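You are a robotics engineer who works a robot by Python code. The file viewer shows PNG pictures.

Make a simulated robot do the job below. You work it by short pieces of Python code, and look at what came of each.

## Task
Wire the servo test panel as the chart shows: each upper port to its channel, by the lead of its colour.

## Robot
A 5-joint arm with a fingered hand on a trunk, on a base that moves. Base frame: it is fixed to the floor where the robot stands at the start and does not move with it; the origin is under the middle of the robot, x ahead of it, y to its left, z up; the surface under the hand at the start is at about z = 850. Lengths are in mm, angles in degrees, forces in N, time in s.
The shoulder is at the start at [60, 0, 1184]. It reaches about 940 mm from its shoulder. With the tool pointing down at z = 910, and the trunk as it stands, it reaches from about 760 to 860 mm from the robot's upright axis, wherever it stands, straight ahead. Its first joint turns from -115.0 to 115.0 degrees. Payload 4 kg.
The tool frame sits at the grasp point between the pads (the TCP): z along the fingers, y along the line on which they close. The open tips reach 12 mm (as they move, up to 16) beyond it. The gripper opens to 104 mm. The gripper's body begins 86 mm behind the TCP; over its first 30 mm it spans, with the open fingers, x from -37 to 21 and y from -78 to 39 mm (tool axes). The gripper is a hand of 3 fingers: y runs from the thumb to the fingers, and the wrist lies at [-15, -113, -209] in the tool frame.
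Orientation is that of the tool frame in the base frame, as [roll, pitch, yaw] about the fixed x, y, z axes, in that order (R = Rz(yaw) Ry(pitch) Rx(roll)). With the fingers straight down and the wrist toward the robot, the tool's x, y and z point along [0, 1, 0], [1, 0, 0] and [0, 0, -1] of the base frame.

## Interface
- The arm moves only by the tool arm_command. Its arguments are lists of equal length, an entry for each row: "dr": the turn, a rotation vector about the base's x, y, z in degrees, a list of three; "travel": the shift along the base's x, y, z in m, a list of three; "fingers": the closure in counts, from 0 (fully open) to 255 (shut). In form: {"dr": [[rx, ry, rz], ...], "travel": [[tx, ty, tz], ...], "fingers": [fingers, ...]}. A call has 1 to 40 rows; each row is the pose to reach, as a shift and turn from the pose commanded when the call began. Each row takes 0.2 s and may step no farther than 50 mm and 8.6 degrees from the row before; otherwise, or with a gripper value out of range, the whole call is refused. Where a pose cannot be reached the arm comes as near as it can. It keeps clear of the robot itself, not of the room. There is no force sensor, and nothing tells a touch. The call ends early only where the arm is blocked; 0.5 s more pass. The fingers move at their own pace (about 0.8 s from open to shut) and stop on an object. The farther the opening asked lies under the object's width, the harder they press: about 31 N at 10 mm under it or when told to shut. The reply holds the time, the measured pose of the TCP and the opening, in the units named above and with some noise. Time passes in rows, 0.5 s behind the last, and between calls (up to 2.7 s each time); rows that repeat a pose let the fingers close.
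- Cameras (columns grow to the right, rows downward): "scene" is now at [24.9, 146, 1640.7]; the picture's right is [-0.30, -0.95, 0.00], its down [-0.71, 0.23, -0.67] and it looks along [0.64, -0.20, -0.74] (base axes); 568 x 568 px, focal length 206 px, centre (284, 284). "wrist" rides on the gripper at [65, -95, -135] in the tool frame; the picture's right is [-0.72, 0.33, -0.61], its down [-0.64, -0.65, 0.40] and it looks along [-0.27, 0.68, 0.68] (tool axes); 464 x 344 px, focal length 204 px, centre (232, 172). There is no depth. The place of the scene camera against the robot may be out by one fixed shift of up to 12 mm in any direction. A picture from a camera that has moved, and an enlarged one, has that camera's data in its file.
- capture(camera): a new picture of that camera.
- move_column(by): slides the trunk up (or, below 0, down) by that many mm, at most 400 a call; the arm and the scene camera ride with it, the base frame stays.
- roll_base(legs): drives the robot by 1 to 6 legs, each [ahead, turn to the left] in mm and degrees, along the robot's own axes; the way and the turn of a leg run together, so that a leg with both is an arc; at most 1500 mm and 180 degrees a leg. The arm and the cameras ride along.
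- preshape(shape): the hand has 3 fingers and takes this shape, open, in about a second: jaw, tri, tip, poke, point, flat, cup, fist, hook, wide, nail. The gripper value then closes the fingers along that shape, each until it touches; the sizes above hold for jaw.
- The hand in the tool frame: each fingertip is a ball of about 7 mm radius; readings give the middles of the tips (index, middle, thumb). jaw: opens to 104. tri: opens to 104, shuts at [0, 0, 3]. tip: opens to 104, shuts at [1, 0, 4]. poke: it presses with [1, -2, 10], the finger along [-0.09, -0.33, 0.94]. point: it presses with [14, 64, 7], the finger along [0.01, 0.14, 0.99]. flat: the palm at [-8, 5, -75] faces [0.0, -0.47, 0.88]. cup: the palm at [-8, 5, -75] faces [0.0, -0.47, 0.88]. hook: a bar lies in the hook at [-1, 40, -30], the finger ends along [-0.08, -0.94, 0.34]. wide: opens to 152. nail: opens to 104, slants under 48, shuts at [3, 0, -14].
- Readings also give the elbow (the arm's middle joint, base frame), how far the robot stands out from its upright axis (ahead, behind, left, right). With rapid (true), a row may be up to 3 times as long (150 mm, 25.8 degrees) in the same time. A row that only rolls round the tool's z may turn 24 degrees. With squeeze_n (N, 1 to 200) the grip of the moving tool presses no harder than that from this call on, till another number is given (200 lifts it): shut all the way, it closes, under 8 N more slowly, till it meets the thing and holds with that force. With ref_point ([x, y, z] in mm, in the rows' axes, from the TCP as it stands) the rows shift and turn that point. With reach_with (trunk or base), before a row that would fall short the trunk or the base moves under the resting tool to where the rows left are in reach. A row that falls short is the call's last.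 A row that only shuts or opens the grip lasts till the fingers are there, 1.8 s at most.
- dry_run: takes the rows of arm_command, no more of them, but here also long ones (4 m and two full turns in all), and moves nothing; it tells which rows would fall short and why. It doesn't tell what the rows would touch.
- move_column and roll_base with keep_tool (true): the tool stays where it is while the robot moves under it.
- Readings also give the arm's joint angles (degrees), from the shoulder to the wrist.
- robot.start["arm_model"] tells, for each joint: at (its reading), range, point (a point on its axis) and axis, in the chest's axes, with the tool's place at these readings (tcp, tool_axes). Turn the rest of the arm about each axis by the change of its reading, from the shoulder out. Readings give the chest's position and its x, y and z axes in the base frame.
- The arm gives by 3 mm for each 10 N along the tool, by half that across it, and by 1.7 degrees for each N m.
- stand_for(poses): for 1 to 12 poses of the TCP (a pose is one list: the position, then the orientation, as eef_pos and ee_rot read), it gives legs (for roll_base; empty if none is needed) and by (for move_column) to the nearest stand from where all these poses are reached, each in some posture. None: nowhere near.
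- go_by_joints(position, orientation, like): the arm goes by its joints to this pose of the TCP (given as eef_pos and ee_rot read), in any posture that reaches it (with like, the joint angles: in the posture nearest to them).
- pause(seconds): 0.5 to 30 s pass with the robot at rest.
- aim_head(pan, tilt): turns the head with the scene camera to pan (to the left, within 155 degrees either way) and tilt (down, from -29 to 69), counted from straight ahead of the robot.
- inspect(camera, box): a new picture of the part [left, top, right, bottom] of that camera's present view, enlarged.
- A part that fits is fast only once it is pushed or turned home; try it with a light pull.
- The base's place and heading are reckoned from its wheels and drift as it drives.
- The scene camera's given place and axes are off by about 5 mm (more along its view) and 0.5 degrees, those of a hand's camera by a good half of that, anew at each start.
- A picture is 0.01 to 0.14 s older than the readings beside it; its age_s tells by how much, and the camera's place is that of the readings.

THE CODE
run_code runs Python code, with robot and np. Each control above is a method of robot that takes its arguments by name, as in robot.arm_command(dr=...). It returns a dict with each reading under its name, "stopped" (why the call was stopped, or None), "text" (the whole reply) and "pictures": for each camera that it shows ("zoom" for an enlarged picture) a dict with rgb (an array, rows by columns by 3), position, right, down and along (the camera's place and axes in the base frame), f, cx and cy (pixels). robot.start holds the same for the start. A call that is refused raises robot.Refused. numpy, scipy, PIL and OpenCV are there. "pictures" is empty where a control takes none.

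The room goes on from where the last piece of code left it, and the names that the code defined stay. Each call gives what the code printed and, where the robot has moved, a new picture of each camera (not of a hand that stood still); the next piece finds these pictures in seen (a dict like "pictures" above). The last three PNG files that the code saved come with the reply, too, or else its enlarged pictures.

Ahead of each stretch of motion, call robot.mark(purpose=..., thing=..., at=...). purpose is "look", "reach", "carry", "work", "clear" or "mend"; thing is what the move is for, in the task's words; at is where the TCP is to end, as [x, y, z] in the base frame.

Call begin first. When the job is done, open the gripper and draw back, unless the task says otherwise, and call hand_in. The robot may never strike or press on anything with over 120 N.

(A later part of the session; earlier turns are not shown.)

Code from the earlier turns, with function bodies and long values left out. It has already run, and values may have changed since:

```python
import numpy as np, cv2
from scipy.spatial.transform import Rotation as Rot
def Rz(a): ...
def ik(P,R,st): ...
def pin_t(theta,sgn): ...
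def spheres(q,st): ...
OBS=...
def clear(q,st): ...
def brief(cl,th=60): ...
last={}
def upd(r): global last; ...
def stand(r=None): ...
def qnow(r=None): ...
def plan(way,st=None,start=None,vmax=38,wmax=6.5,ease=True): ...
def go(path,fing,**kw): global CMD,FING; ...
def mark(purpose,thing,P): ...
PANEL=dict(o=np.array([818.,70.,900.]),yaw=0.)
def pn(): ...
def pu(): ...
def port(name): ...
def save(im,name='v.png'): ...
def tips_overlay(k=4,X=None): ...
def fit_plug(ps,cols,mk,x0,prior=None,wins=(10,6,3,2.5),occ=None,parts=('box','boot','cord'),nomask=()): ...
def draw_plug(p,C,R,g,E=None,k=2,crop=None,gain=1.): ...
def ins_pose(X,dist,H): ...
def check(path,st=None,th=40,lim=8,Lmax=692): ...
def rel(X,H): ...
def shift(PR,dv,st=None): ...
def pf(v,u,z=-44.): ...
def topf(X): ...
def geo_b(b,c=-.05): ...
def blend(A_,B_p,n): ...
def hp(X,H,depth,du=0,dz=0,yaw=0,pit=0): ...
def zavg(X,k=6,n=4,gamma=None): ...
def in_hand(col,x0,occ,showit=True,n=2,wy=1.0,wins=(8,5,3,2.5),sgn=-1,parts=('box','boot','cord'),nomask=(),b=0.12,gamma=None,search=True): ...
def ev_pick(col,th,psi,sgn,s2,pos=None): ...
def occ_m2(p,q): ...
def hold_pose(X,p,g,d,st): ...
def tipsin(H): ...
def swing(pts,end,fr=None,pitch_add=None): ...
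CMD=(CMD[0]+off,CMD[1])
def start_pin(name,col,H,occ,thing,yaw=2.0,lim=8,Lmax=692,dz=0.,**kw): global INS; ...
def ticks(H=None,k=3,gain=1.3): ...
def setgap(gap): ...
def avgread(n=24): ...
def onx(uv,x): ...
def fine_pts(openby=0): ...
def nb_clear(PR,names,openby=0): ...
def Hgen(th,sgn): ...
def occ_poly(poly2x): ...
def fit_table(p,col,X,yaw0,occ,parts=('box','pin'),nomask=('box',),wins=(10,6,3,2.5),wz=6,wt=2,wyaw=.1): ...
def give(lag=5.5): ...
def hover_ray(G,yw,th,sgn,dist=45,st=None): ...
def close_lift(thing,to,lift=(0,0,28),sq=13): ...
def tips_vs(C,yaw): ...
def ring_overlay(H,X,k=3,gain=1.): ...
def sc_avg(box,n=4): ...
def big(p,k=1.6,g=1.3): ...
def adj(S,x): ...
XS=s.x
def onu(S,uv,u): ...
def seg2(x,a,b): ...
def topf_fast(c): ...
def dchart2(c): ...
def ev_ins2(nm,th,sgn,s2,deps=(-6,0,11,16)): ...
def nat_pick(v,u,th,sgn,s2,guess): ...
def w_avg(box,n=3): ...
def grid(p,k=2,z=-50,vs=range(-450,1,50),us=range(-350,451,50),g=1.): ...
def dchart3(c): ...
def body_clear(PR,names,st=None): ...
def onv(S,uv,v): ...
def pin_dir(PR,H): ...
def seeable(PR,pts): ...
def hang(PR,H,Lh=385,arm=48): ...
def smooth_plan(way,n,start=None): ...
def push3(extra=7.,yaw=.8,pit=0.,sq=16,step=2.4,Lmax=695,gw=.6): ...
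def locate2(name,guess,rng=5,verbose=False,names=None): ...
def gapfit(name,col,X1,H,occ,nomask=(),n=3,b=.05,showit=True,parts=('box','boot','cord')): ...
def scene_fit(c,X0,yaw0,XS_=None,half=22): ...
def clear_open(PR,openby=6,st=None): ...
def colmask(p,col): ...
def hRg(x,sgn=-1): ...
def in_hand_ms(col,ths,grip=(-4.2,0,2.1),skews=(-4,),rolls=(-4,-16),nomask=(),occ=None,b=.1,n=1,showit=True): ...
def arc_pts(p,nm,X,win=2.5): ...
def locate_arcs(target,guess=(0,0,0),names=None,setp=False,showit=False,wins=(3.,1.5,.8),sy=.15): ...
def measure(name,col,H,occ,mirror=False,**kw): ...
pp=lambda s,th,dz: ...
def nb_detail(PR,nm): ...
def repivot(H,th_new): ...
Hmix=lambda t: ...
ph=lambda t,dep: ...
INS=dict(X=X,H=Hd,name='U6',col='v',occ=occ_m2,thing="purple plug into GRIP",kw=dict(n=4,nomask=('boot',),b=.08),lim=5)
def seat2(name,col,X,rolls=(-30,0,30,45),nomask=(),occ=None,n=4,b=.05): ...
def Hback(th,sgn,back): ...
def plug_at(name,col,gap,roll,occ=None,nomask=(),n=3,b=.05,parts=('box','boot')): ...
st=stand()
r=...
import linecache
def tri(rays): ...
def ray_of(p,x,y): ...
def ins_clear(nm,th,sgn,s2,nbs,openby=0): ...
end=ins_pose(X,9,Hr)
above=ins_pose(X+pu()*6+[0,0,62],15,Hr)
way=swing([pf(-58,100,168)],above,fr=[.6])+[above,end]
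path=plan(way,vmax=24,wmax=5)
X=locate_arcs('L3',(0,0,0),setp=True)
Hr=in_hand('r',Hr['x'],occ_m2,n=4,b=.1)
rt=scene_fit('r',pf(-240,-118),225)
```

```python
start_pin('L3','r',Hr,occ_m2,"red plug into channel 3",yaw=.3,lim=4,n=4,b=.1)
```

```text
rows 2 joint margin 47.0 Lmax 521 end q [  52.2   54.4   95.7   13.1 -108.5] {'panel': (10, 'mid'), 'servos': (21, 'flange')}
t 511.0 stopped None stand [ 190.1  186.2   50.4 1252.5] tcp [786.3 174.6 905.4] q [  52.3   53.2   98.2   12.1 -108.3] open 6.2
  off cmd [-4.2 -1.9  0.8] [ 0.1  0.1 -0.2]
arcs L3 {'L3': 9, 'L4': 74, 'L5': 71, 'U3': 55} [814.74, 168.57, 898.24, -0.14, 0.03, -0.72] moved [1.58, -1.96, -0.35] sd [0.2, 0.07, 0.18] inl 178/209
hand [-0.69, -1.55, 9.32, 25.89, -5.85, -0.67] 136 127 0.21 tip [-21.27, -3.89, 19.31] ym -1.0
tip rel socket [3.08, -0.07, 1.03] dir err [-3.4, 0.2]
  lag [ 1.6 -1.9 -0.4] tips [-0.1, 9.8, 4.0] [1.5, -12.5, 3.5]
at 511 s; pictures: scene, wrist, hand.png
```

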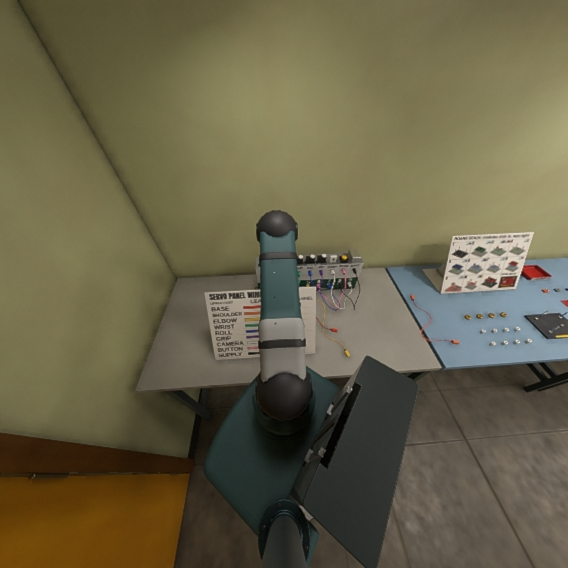

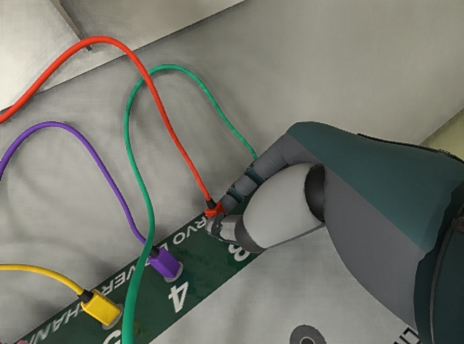

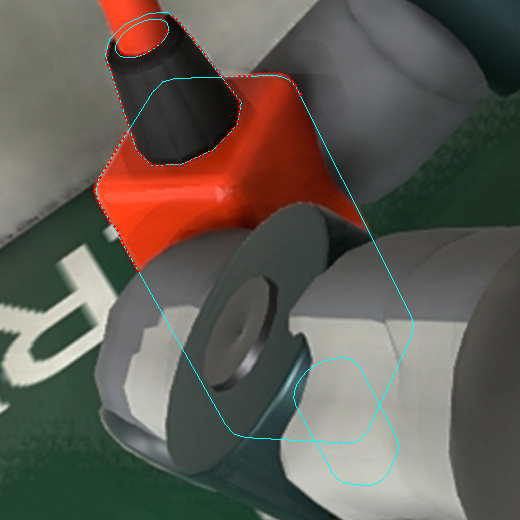

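```python
push3(extra=7,yaw=.7,sq=15,gw=.3); tipsin(INS['H'])
gp=gapfit('L3','r',INS['X1'],INS['H'],occ_m2,b=.06)
```

```text
rows 5 joint margin 48.9 Lmax 519 end q [  52.4   54.4   96.2   12.8 -113. ] {'panel': (11, 'thumb'), 'servos': (24, 'flange')}
t 512.7 stopped None stand [ 188.4  188.4   50.4 1253. ] tcp [794.  174.1 905.9] q [  52.5   54.1   96.2   13.6 -112.8] open 6.0
  off cmd [-8.3 -0.2  2.2] [-0.   0.5 -0.2]
arcs L3 {'L3': 15, 'L4': 73, 'L5': 46, 'L6': 23, 'U3': 60} [819.3, 167.65, 897.85, -0.25, -0.07, -0.78] moved [6.14, -2.88, -0.74] sd [0.18, 0.06, 0.19] inl 183/217
hand [8.42, -0.85, 6.3, 56.98, 18.1, 54.07] 3 3 0.04 tip [-3.49, 6.3, 24.63] ym -0.8
tip rel socket [-3.79, -1.45, -14.62] dir err [-1.6, -35.9]
  lag [ 6.2 -2.8 -0.7] tips [1.8, 7.2, 3.6] [5.7, -9.5, 2.6]
tips in plug frame [array([ 3.8,  9.9, -1.7]), array([-4.2, -1. ,  8.8])]
Traceback (most recent call last):
  File "code267", line 2, in <module>
    gp=gapfit('L3','r',INS['X1'],INS['H'],occ_m2,b=.06)
  File "code187", line 6, in gapfit
    x,inf=fit_plug([p],col,mk,[g0+.4,0,0,*e],prior=lambda x:[x[1]*10,x[2]*10],nomask=nomask,occ=occ,wins=(6,4,3,2.5),parts=parts)
          ~~~~~~~~^^^^^^^^^^^^^^^^^^^^^^^^^^^^^^^^^^^^^^^^^^^^^^^^^^^^^^^^^^^^^^^^^^^^^^^^^^^^^^^^^^^^^^^^^^^^^^^^^^^^^^^^^^^^^^^
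ValueError: need at least one array to concatenate
at 513 s; pictures: scene, wrist, hand.png
```

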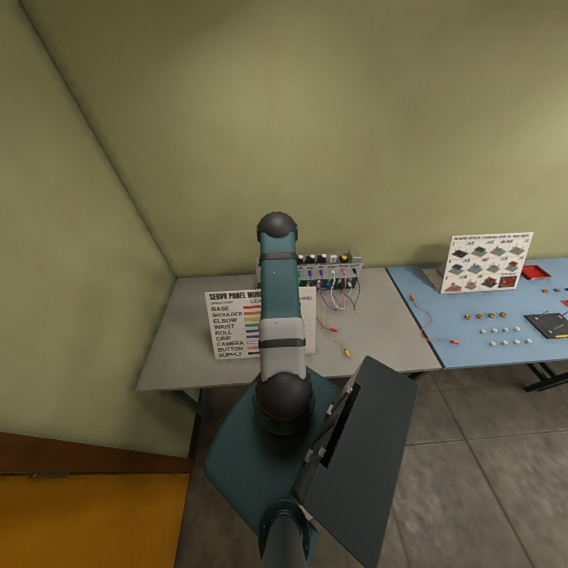

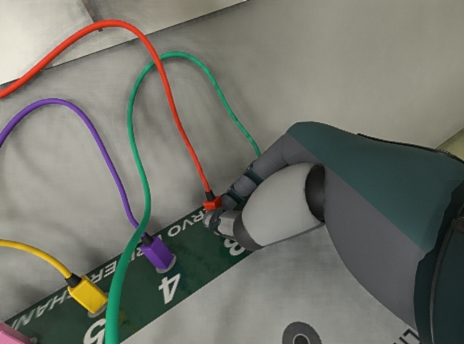

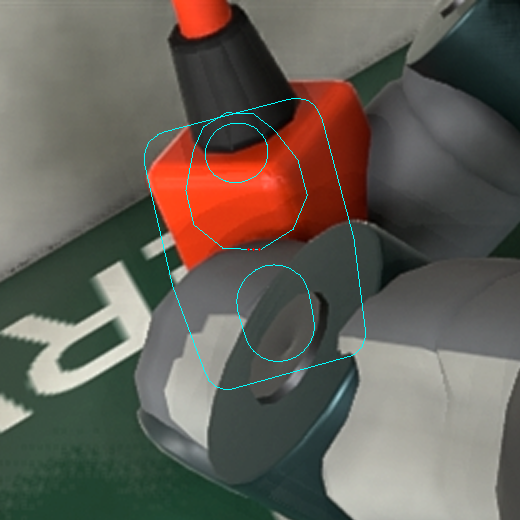

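```python
X1=INS['X1']; p=zavg(X1-pn()*18,6,4); Rp=Rz(PANEL['yaw']); g=geo_b(.06,0)
def mk(x,i):
    R=Rp@Rot.from_euler('ZYX',x[3:6],degrees=True).as_matrix(); return X1+Rp@np.array([0,x[1],x[2]])+R[:,0]*(x[0]-13),R,g
res=[]
for gap in (0,3,6):
  for yw in (-6,0,6):
    for pt in (-6,0,6):
      for ro in (-55,-40,-25):
        try: x,inf=fit_plug([p],'r',mk,[-gap,0,0,yw,pt,ro],prior=lambda x:[x[1]*3,x[2]*3],occ=None,wins=(14,8,5,3),parts=('box','boot'))
        except Exception: continue
        res.append((inf['inl'],x,inf))
res.sort(key=lambda r:-r[0])
for r_ in res[:6]: print(r_[0],r_[2]['n'],r_[1].round(1))
x,inf=res[0][1:]; save(draw_plug(p,*mk(x,0),inf['E'][0],k=2,crop=300,gain=1.3),'hand.png')
C_,R_,_=mk(x,0); print([(R_.T@(CMD[0]+CMD[1]@np.array(t)-C_)).round(1) for t in (last['fingertips'][0],last['fingertips'][2])])
```

```text
129 132 [ -4.6   0.2   0.2  -4.3  -3.9 -39.6]
129 132 [ -4.6   0.2   0.2  -4.3  -3.9 -39.6]
128 132 [ -4.6   0.2   0.2  -4.3  -3.9 -39.6]
128 132 [ -4.6   0.2   0.2  -4.4  -4.  -39.8]
128 132 [ -4.6   0.2   0.2  -4.3  -3.9 -39.6]
128 132 [ -4.6   0.2   0.2  -4.4  -4.  -39.8]
[array([-1. ,  6.4,  4.1]), array([ -1.4, -10.8,   4. ])]
at 513 s; pictures: hand.png
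```

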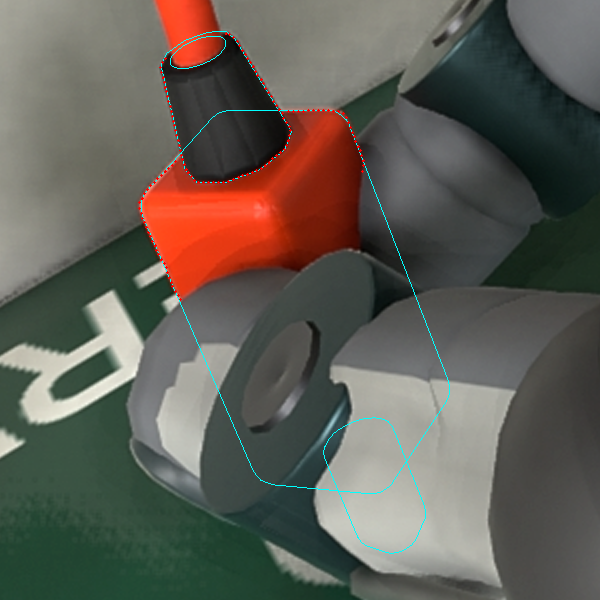

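```python
print(last['fingertips'],last['opening'])
save(tips_overlay(4),'tips.png')
S=adj(sc_avg([240,240,330,330],2),XS)
p4=zavg(CMD[0]+CMD[1]@np.array([0,20,-15.]),3,3); save(big(p4,2,1.5),'a.png')
print(topf(CMD[0]+CMD[1]@np.array(last['fingertips'][0])-(X1-port('L3'))),topf(CMD[0]+CMD[1]@np.array(last['fingertips'][2])-(X1-port('L3'))))
PRreal=(CMD[0]-(X1-port('L3')),CMD[1]); print(nb_clear(PRreal,['L2']),body_clear(PRreal,['L2']),brief(clear(ik(*PRreal,st)[0],st),40))
```

```text
[[1.8, 7.2, 3.6], [-8.5, -1.9, -58.1], [5.7, -9.5, 2.6]] 6.0
[-17.9 119.1  -1.9] [-19.9 105.9   8.9]
{'L2': (6, 8)} {'L2': ((5, 'mid'), (9, 'finger'))} {'panel': (13, 'thumb'), 'servos': (26, 'flange')}
at 513 s; pictures: tips.png, a.png
```

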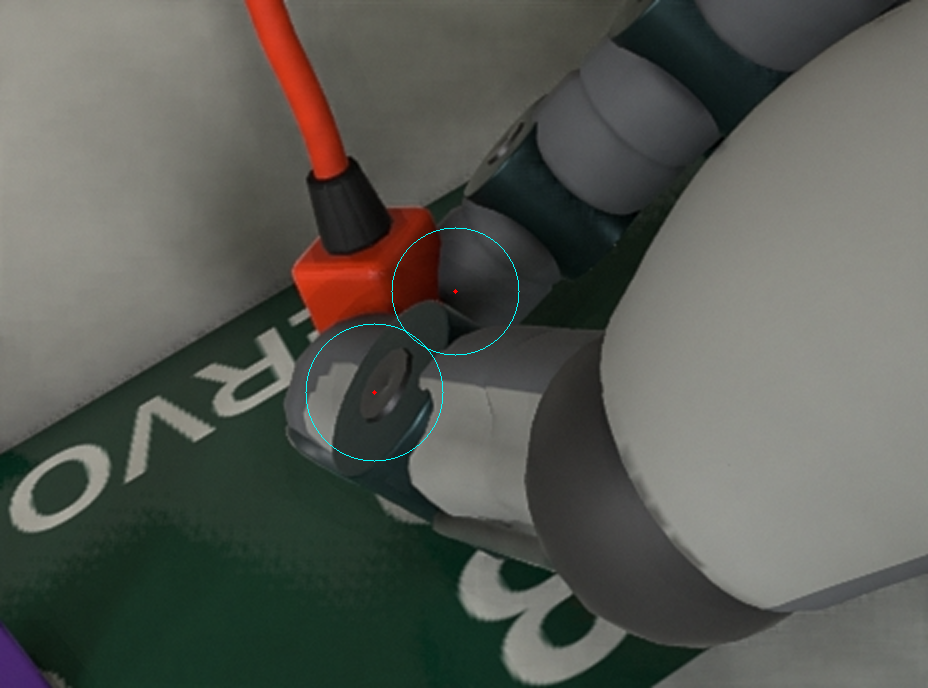

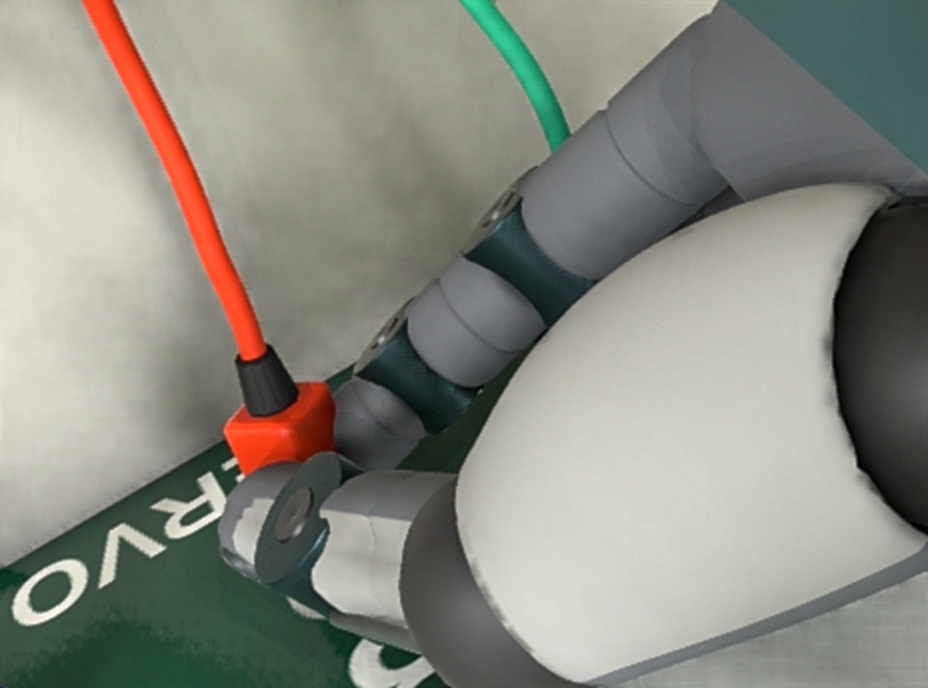

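```python
p=zavg(X1-pn()*20,6,8)
for w in (3,.3,.01):
    x2,inf=fit_plug([p],'r',mk,x,prior=lambda x:[x[1]*w,x[2]*w],occ=None,wins=(5,3,2.5),parts=('box','boot','cord'))
    C_,R_,_=mk(x2,0); print(w,x2.round(2).tolist(),inf['n'],inf['inl'],inf['med'],[(R_.T@(CMD[0]+CMD[1]@np.array(t)-C_)).round(1) for t in (last['fingertips'][0],last['fingertips'][2])])
save(big(p,2.2,1.6),'a.png')
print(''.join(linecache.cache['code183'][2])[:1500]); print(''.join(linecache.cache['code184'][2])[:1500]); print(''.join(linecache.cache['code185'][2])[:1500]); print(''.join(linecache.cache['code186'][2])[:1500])
```

```text
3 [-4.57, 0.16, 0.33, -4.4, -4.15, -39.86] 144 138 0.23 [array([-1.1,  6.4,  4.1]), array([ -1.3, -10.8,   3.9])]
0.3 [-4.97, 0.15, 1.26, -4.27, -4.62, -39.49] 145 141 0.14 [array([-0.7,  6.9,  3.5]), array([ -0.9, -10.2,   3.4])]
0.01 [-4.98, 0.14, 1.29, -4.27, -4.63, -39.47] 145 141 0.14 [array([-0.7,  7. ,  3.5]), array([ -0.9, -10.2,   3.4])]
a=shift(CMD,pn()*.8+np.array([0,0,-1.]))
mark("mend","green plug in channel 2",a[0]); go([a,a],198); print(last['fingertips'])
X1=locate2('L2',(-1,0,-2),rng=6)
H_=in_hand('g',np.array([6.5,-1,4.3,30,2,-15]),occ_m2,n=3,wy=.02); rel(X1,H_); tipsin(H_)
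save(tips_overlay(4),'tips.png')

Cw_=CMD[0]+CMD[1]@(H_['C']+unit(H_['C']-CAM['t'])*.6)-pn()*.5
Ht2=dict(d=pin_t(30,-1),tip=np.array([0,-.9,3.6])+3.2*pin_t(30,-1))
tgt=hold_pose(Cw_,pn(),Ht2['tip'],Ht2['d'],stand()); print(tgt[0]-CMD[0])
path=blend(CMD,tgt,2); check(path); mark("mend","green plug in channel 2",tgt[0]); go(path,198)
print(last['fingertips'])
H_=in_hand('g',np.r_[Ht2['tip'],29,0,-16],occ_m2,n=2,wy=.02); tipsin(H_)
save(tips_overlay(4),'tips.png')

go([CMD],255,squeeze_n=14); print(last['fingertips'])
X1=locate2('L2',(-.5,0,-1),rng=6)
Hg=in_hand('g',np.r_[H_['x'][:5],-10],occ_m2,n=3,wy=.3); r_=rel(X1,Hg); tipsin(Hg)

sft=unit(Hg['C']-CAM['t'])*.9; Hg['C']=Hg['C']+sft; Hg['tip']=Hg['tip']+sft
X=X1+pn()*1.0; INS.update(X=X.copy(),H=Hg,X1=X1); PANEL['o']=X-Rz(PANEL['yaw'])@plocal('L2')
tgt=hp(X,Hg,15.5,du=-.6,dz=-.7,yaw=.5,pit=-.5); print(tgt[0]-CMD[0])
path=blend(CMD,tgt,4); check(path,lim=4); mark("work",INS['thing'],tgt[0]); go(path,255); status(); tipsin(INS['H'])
at 513 s; pictures: a.png
```

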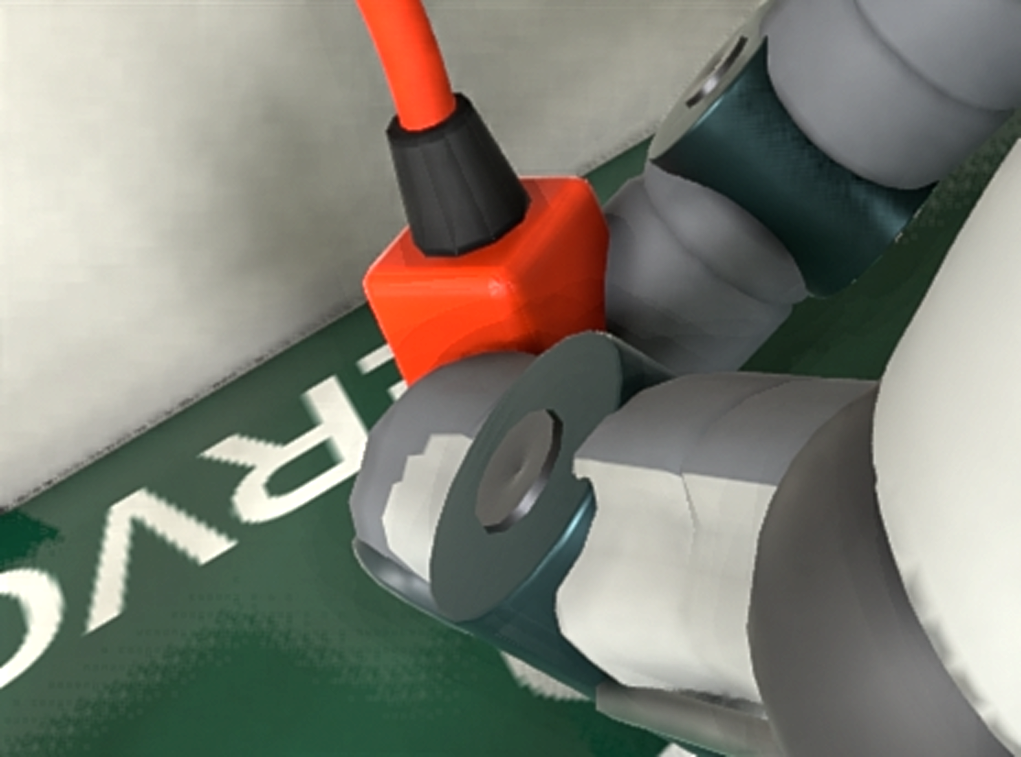

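```python
rel(X1,Hr); rel(port('L3'),Hr)
X=port('L3'); tgt=hp(X,Hr,7.0,du=-.3,dz=.2); print(Rz(-PANEL['yaw'])@(tgt[0]-CMD[0]),Rot.from_matrix(tgt[1]@CMD[1].T).as_rotvec(degrees=True))
path=blend(CMD,tgt,4); check(path,lim=4); mark("mend","red plug in channel 3",tgt[0]); go(path,255); print(last['fingertips'])
def sockfit(name,col,X1,gap,roll=-40,n=4,occ=None,w=3,showit=True,nomask=()):
    p=zavg(X1-pn()*(16+gap),6,n); Rp=Rz(PANEL['yaw']); g=geo_b(.06,0)
    def mk(x,i):
        R=Rp@Rot.from_euler('ZYX',x[3:6],degrees=True).as_matrix(); return X1+Rp@np.array([0,x[1],x[2]])+R[:,0]*(x[0]-13),R,g
    res=[]
    for g_ in (gap-2,gap,gap+2):
        for yw,pt in ((0,0),(-4,-4),(4,4)):
            try: x,inf=fit_plug([p],col,mk,[-g_,0,0,yw,pt,roll],prior=lambda x:[x[1]*w,x[2]*w],occ=occ,wins=(14,8,5,3),parts=('box','boot'),nomask=nomask)
            except Exception: continue
            res.append((inf['inl'],x,inf))
    _,x,inf=max(res,key=lambda r:r[0]); C_,R_,_=mk(x,0)
    print('sockfit gap %.2f'%-x[0],'lat',x[1:3].round(2).tolist(),'yaw %.1f pitch(up) %.1f roll %.1f'%(x[3],-x[4],x[5]),inf['n'],inf['inl'],inf['med'],[(R_.T@(CMD[0]+CMD[1]@np.array(t)-C_)).round(1).tolist() for t in (last['fingertips'][0],last['fingertips'][2])])
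    if showit: save(draw_plug(p,C_,R_,g,inf['E'][0],k=2,crop=300,gain=1.3),'hand.png')
    return x,C_,R_
X1=locate_arcs('L3',(.5,0,0)); xs,Cs,Rs=sockfit('L3','r',X1,4.6)
```

```text
tip rel socket [12.5, 2.64, -0.17] dir err [4.4, -0.2]
tip rel socket [18.67, -0.17, -0.92] dir err [4.4, -0.2]
[-11.3   2.    1.1] [ 1.3 -0.2 -4.4]
rows 4 joint margin 50.0 Lmax 523 end q [  52.5   53.9   97.    12.3 -108.5] {'panel': (10, 'thumb'), 'servos': (22, 'flange')}
t 514.0 stopped None stand [ 189.3  186.5   50.4 1251.6] tcp [790.9 174.1 906.7] q [  52.4   53.3   97.6   12.2 -108.2] open 5.3
  off cmd [-0.1 -2.4  1.9] [ 0.1 -0.2 -0.2]
[[1.9, 7.9, 3.9], [-8.2, -1.9, -58.4], [2.7, -10.7, 2.5]]
arcs L3 {'L4': 74, 'L5': 73, 'U3': 66} [813.79, 169.53, 896.78, -0.13, 0.05, -0.71] moved [0.64, -1.0, -1.82] sd [0.21, 0.07, 0.19] inl 191/213
sockfit gap 5.37 lat [-0.12, 0.0] yaw 2.1 pitch(up) -6.8 roll -68.8 96 94 0.13 [[-4.5, 6.8, 9.0], [-6.8, -9.9, 1.0]]
at 514 s; pictures: scene, wrist, hand.png
```

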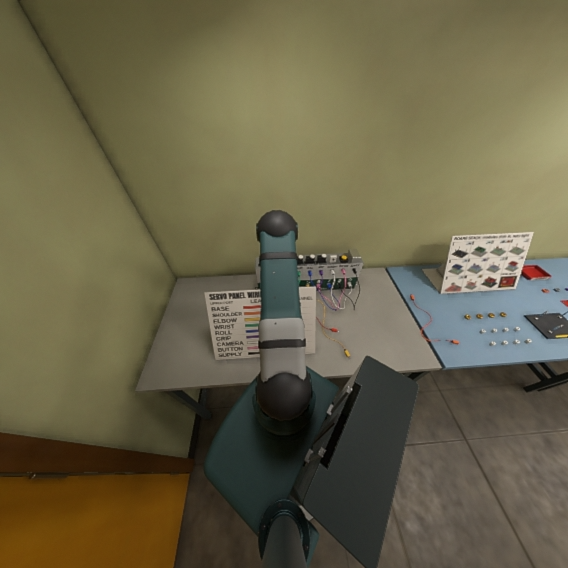

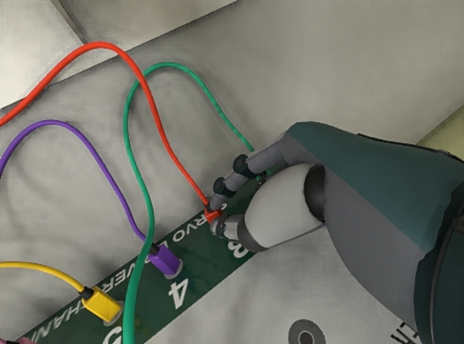

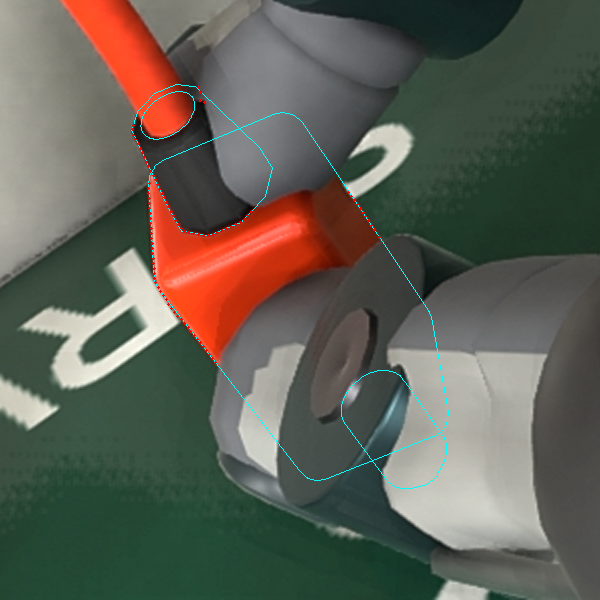

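```python
r=robot.capture(camera='wrist'); print({k:r[k] for k in ('t','fingertips','opening','eef_pos')})
upd(r)
save(tips_overlay(4),'tips.png')
p4=zavg(CMD[0]+CMD[1]@np.array([0,20,-15.]),3,3); save(big(p4,2,1.5),'a.png')
```

```text
Traceback (most recent call last):
  File "code272", line 1, in <module>
    r=robot.capture(camera='wrist'); print({k:r[k] for k in ('t','fingertips','opening','eef_pos')})
                                              ~^^^
KeyError: 't'
at 514 s; pictures: none, as the robot has not moved
```

```python
print({k:v for k,v in r.items() if k!='pictures'})
save(tips_overlay(4),'tips.png')
p4=zavg(CMD[0]+CMD[1]@np.array([0,20,-15.]),3,3); save(big(p4,2,1.5),'a.png')
```

```text
{'stopped': None, 'text': 'taken', 'taken': ''}
at 514 s; pictures: tips.png, a.png
```

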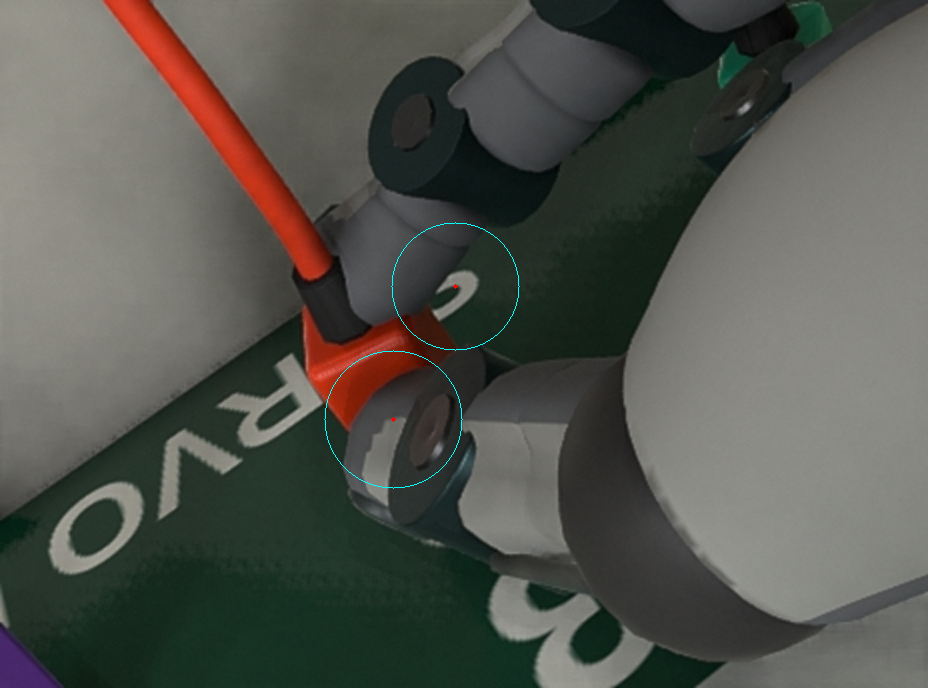

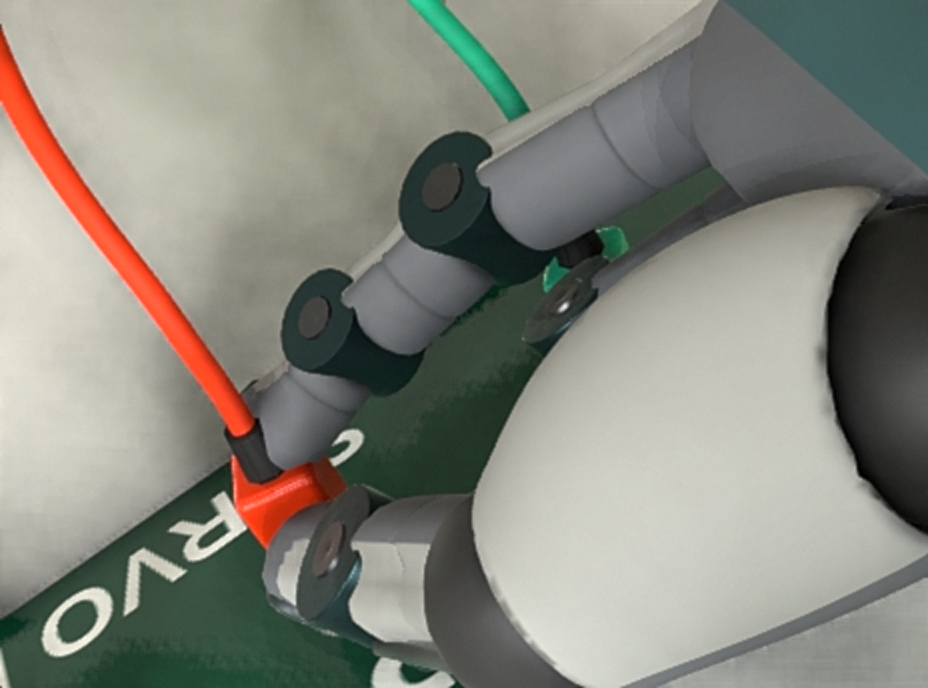

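```python
mark("mend","red plug in channel 3",CMD[0]); go([CMD,CMD],[255,205],squeeze_n=4); print(last['fingertips'])
X1=locate_arcs('L3',(0,0,-.5)); xs,Cs,Rs=sockfit('L3','r',X1,5,roll=-60)
save(tips_overlay(4),'tips.png')
```

```text
t 515.9 stopped None stand [ 188.8  185.9   50.4 1252.9] tcp [789.8 177.9 908. ] q [  52.2   53.2   97.7   12.4 -108. ] open 21.4
  off cmd [-1.2  1.4  3.2] [ 0.  -0.  -0.1]
[[0.1, 20.4, 3.6], [-9.1, -5.2, -47.4], [0.3, -18.5, 3.0]]
arcs L3 {'L3': 7, 'L4': 72, 'L5': 45, 'U3': 62} [812.33, 167.49, 897.17, -0.17, 0.01, -0.67] moved [-0.83, -3.05, -1.42] sd [0.19, 0.07, 0.18] inl 163/186
sockfit gap 4.07 lat [0.28, 0.2] yaw -2.9 pitch(up) -0.5 roll -62.6 189 182 0.16 [[-5.0, 17.1, 14.5], [-2.2, -19.0, 0.4]]
at 516 s; pictures: scene, wrist, hand.png, tips.png
```

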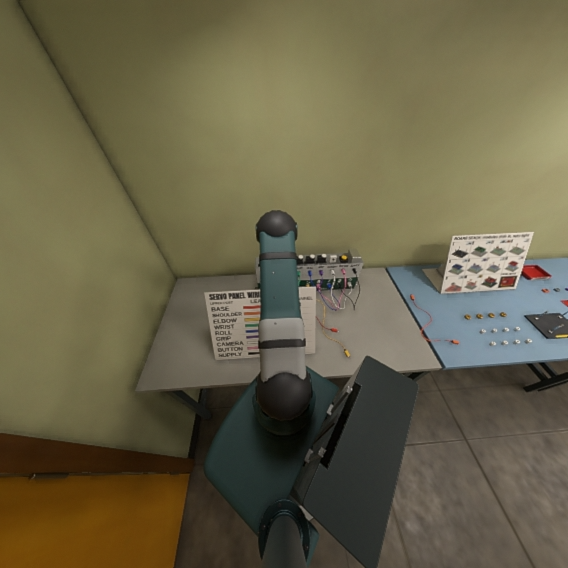

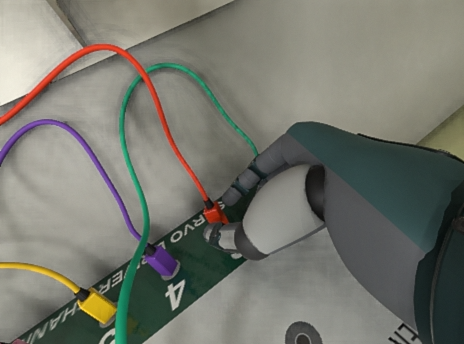

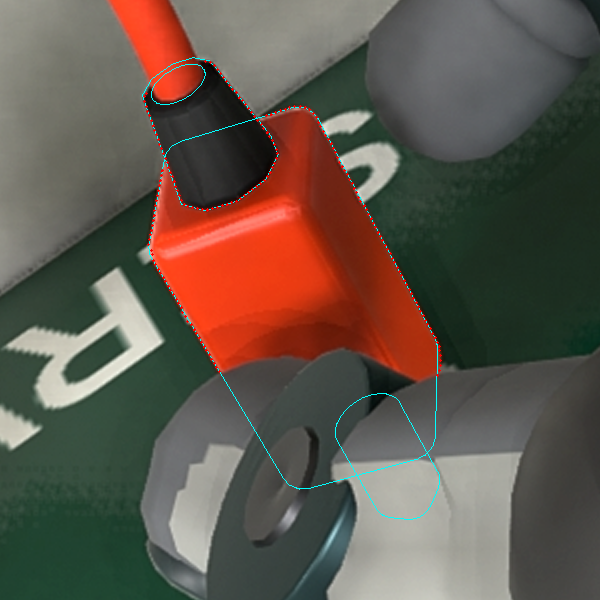

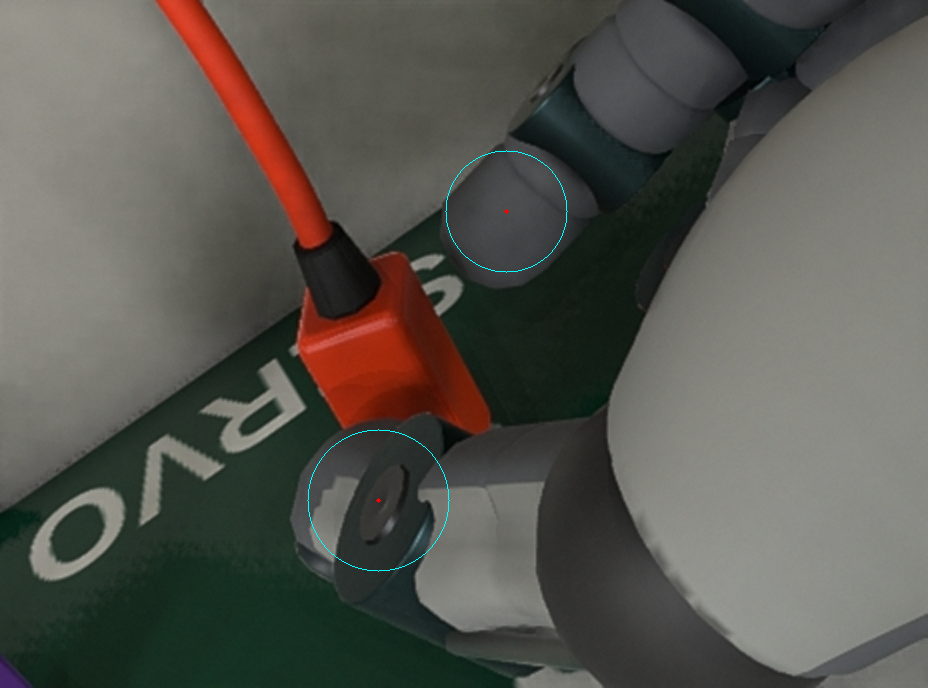

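```python
def tipmid(): return (np.array(last['fingertips'][0])+np.array(last['fingertips'][2]))/2
dth=pin_t(26,-1); upv=np.cross(dth,[0,1.,0]); 
Ht2=dict(d=dth,tip=np.array([0.3,-.2,3.3])+4.5*dth-upv*np.sign(-upv[2])*1.8)   # where the plug's centre should lie in the tool
print(upv,Ht2['tip'])
tgt=hold_pose(Cs,pn(),Ht2['tip'],Ht2['d'],stand()); print(Rz(-PANEL['yaw'])@(tgt[0]-CMD[0]))
real=(tgt[0]-(X1-port('L3')),tgt[1]); print(nb_clear(real,['L2'],6),nb_clear(real,['L2'],0),body_clear(real,['L2']))
path=blend(CMD,tgt,2); check(path); mark("mend","red plug in channel 3",tgt[0]); go(path,205); print(last['fingertips'])
X1=locate_arcs('L3',(-.8,-2,-1)); xs,Cs,Rs=sockfit('L3','r',X1,4,roll=-62)
print('plug centre in tool',CMD[1].T@(Cs-CMD[0]),'wanted',Ht2['tip'])
```

```text
[-0.4  0.  -0.9] [-3.  -0.2  6.9]
[-1.3 -4.3 -3.7]
{'L2': (4, 4)} {'L2': (6, 6)} {'L2': ((5, 'mid'), (8, 'finger'))}
rows 2 joint margin 46.8 Lmax 509 end q [  52.6   53.6  100.2    5.7 -108. ] {'chart': (32, 'fore'), 'panel': (19, 'mid'), 'servos': (35, 'flange'), 'table': (39, 'finger')}
t 516.9 stopped None stand [ 188.4  186.    50.4 1252.9] tcp [787.4 176.3 905.6] q [  52.3   52.7  100.9    6.  -107.4] open 19.5
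  off cmd [-2.3  4.1  4.5] [ 0.2  0.1 -0.2]
[[0.2, 16.9, 4.1], [-8.5, -2.1, -46.4], [0.3, -18.5, 3.0]]
arcs L3 {'L3': 7, 'L4': 74, 'L5': 76, 'U3': 53} [812.8, 164.11, 895.49, -0.23, -0.01, -0.72] moved [-0.36, -6.43, -3.11] sd [0.21, 0.06, 0.16] inl 183/210
sockfit gap 3.73 lat [0.33, 0.14] yaw -2.9 pitch(up) 0.5 roll -62.1 177 166 0.14 [[-5.8, 15.1, 11.0], [-4.9, -18.2, -1.1]]
plug centre in tool [-2.1 -1.4 10.6] wanted [-3.  -0.2  6.9]
at 517 s; pictures: scene, wrist, hand.png
```

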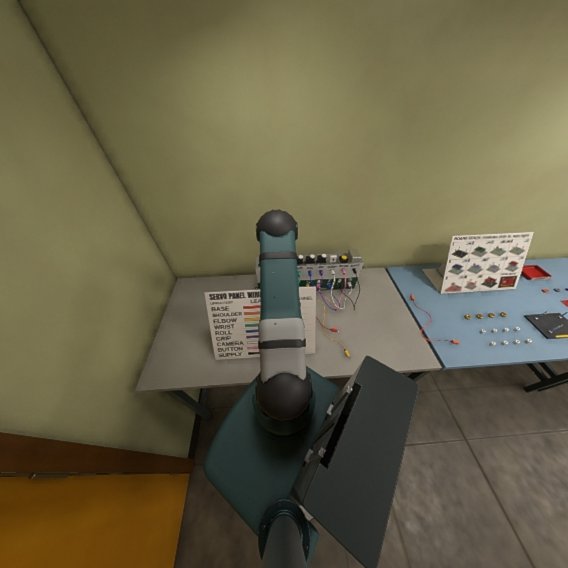

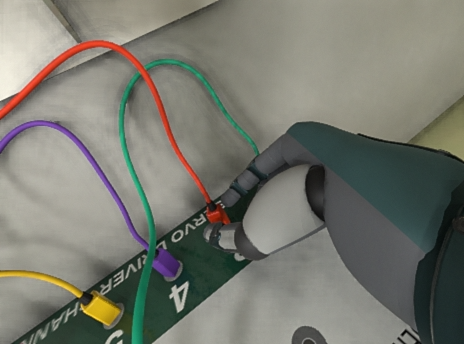

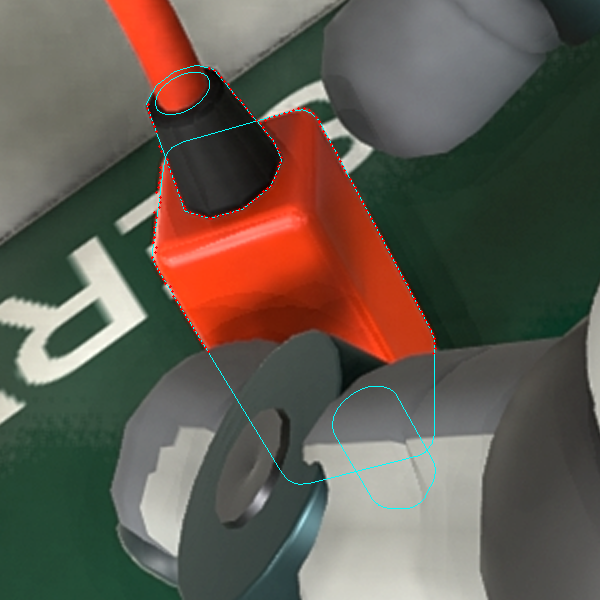

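```python
print({k:last[k] for k in ('chest position','chest axes','robot x, y, heading','joint angles','elbow')})
S=adj(sc_avg([235,225,335,365],3),XS); save(big(S,1.6,1.3),'s.png')
W=w_avg([0,0,464,344],3); save(big(W,2.2,1.5),'a.png')
q=np.array(qnow(last))
for c,r_,n in spheres(q,stand()): print(n,r_,topf(c).round(0),'chart %.0f'%(OBS['chart'](c)-r_))
```

```text
{'chest position': [243.8, 103.2, 1252.9], 'chest axes': [[0.8769, 0.4807, 0.0007], [-0.4807, 0.8769, -0.0005], [-0.0008, 0.0001, 1.0]], 'robot x, y, heading': [243.2, 102.7, 28.8], 'joint angles': [52.3, 52.7, 0.0, 100.9, 0.0, 6.0, -107.4], 'elbow': [565.2, 14.0, 1428.2]}
cam 22 [-149.  101.  148.] chart 44
cam 14 [-125.  108.  161.] chart 71
cam 16 [-104.  117.  172.] chart 83
flange 45 [-79. 154. 163.] chart 80
palm 32 [-67. 151. 119.] chart 115
palm 29 [-62. 160.  92.] chart 120
palm 27 [-59. 179.  67.] chart 128
knuckle 13 [-61. 178.  34.] chart 134
knuckle 13 [-44. 183.  41.] chart 152
mid 11 [-35. 166.  24.] chart 151
mid 11 [-33. 149.  35.] chart 149
thumb 20 [-57. 129.  78.] chart 123
thumb 12 [-43. 114.  53.] chart 136
thumb 9 [-33. 107.  34.] chart 143
finger 9.5 [-51. 165.  22.] chart 137
finger 8 [-43. 150.  13.] chart 139
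finger 7.5 [-33. 135.   3.] chart 142
fore 50.0 [-104.  155.  229.] chart 42
fore 51.5 [-128.  155.  267.] chart 33
fore 53.0 [-151.  156.  304.] chart 46
fore 54.5 [-175.  156.  342.] chart 74
fore 56.0 [-199.  157.  380.] chart 108
fore 57.5 [-223.  157.  417.] chart 146
fore 59.0 [-247.  158.  455.] chart 186
fore 60.5 [-271.  158.  493.] chart 226
fore 62.0 [-295.  159.  530.] chart 268
upper 65 [-368.  160.  486.] chart 255
upper 65 [-441.  162.  442.] chart 268
upper 65 [-514.  163.  398.] chart 300
at 517 s; pictures: s.png, a.png
```

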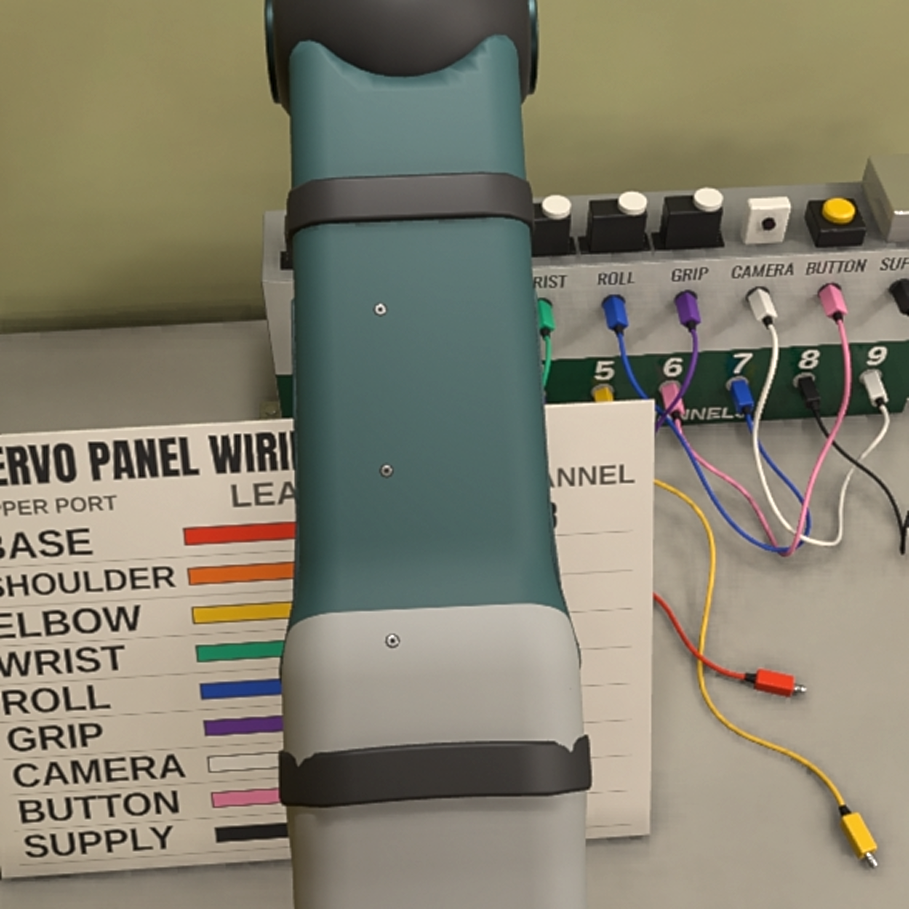

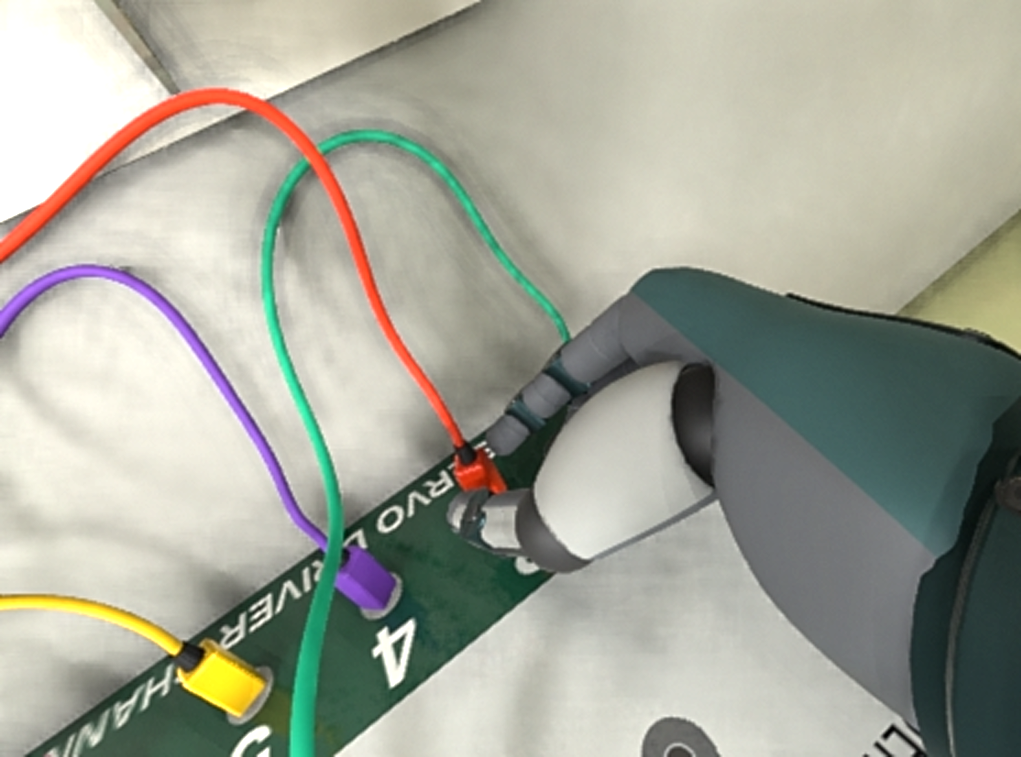

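```python
tgt=shift(CMD,pu()*1.2+np.array([0,0,.6]))
mark("mend","red plug in channel 3",tgt[0]); go([tgt,tgt],255,squeeze_n=2); print(last['fingertips'],last['chest axes'][2])
X1=locate_arcs('L3',(0,-2.5,-1)); xs,Cs,Rs=sockfit('L3','r',X1,3.7,roll=-55)
print('plug centre in tool',CMD[1].T@(Cs-CMD[0]),'wanted',Ht2['tip'])
```

```text
t 517.8 stopped None stand [ 190.   186.7   50.4 1251.9] tcp [788.  172.5 904.1] q [  52.6   52.8  100.9    5.9 -107.7] open 9.0
  off cmd [-1.7 -1.   2.4] [ 0.2  0.1 -0.4]
[[0.5, 11.4, 4.3], [-8.8, -4.3, -48.8], [-0.5, -14.2, 2.9]] [0.0001, 0.0, 1.0]
arcs L3 {'L3': 11, 'L4': 73, 'L5': 78, 'U3': 54} [812.95, 167.5, 897.19, -0.18, 0.04, -0.69] moved [-0.2, -3.03, -1.41] sd [0.2, 0.06, 0.15] inl 184/216
sockfit gap 4.21 lat [-0.02, 0.07] yaw 3.7 pitch(up) -0.6 roll -63.0 153 140 0.17 [[-3.9, 11.5, 8.8], [-4.9, -12.8, 0.6]]
plug centre in tool [-2.2 -2.4  9.6] wanted [-3.  -0.2  6.9]
at 518 s; pictures: scene, wrist, hand.png
```

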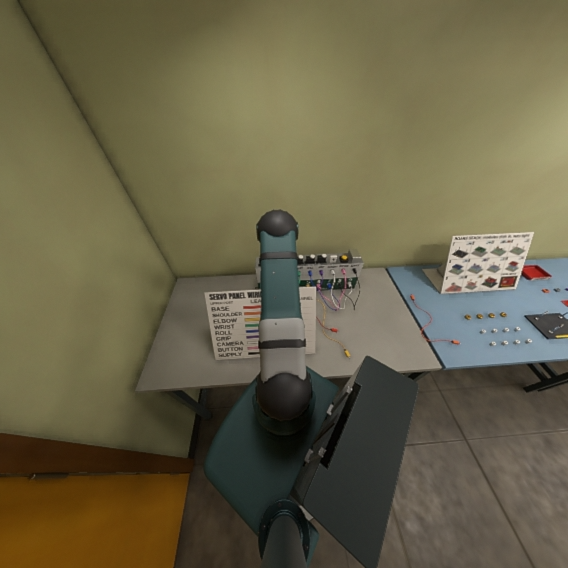

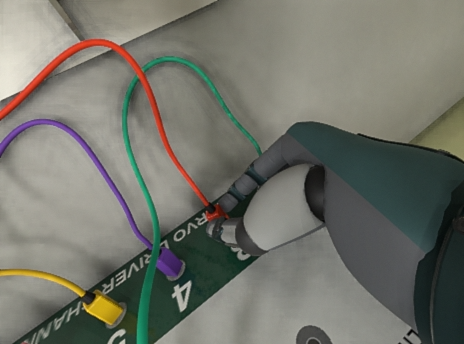

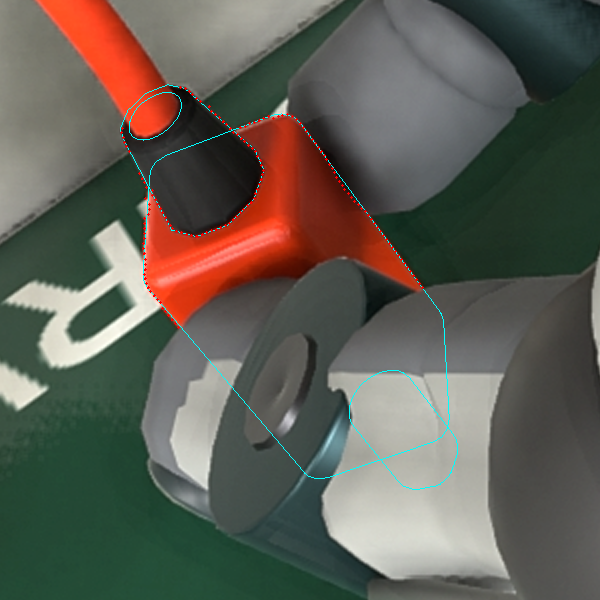

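```python
tgt=shift(CMD,-pu()*2.2+np.array([0,0,-2.0])+pn()*.3)
go([tgt],255); print(last['fingertips'],last['chest axes'][2])
X1=locate_arcs('L3',(0,-3,-1.5)); xs,Cs,Rs=sockfit('L3','r',X1,4,roll=-55)
print('plug centre in tool',CMD[1].T@(Cs-CMD[0]),'wanted',Ht2['tip'])
```

```text
t 518.4 stopped None stand [ 189.6  186.7   50.4 1252. ] tcp [788.2 171.5 901.8] q [  52.8   53.2  100.6    5.8 -107.9] open 9.5
  off cmd [-1.7  0.3  2.1] [ 0.1  0.2 -0.1]
[[0.5, 11.4, 4.3], [-9.3, -4.7, -50.4], [-0.3, -14.9, 3.3]] [-0.0002, 0.0002, 1.0]
arcs L3 {'L3': 10, 'L4': 74, 'L5': 81, 'U3': 52} [812.73, 167.81, 897.4, -0.07, 0.01, -0.79] moved [-0.42, -2.72, -1.19] sd [0.2, 0.06, 0.14] inl 187/217
sockfit gap 4.07 lat [-0.08, 0.06] yaw 5.2 pitch(up) 0.7 roll -63.5 143 141 0.18 [[-3.5, 12.1, 6.4], [-4.7, -12.6, -2.7]]
plug centre in tool [-3.1 -2.   7. ] wanted [-3.  -0.2  6.9]
at 518 s; pictures: scene, wrist, hand.png
```

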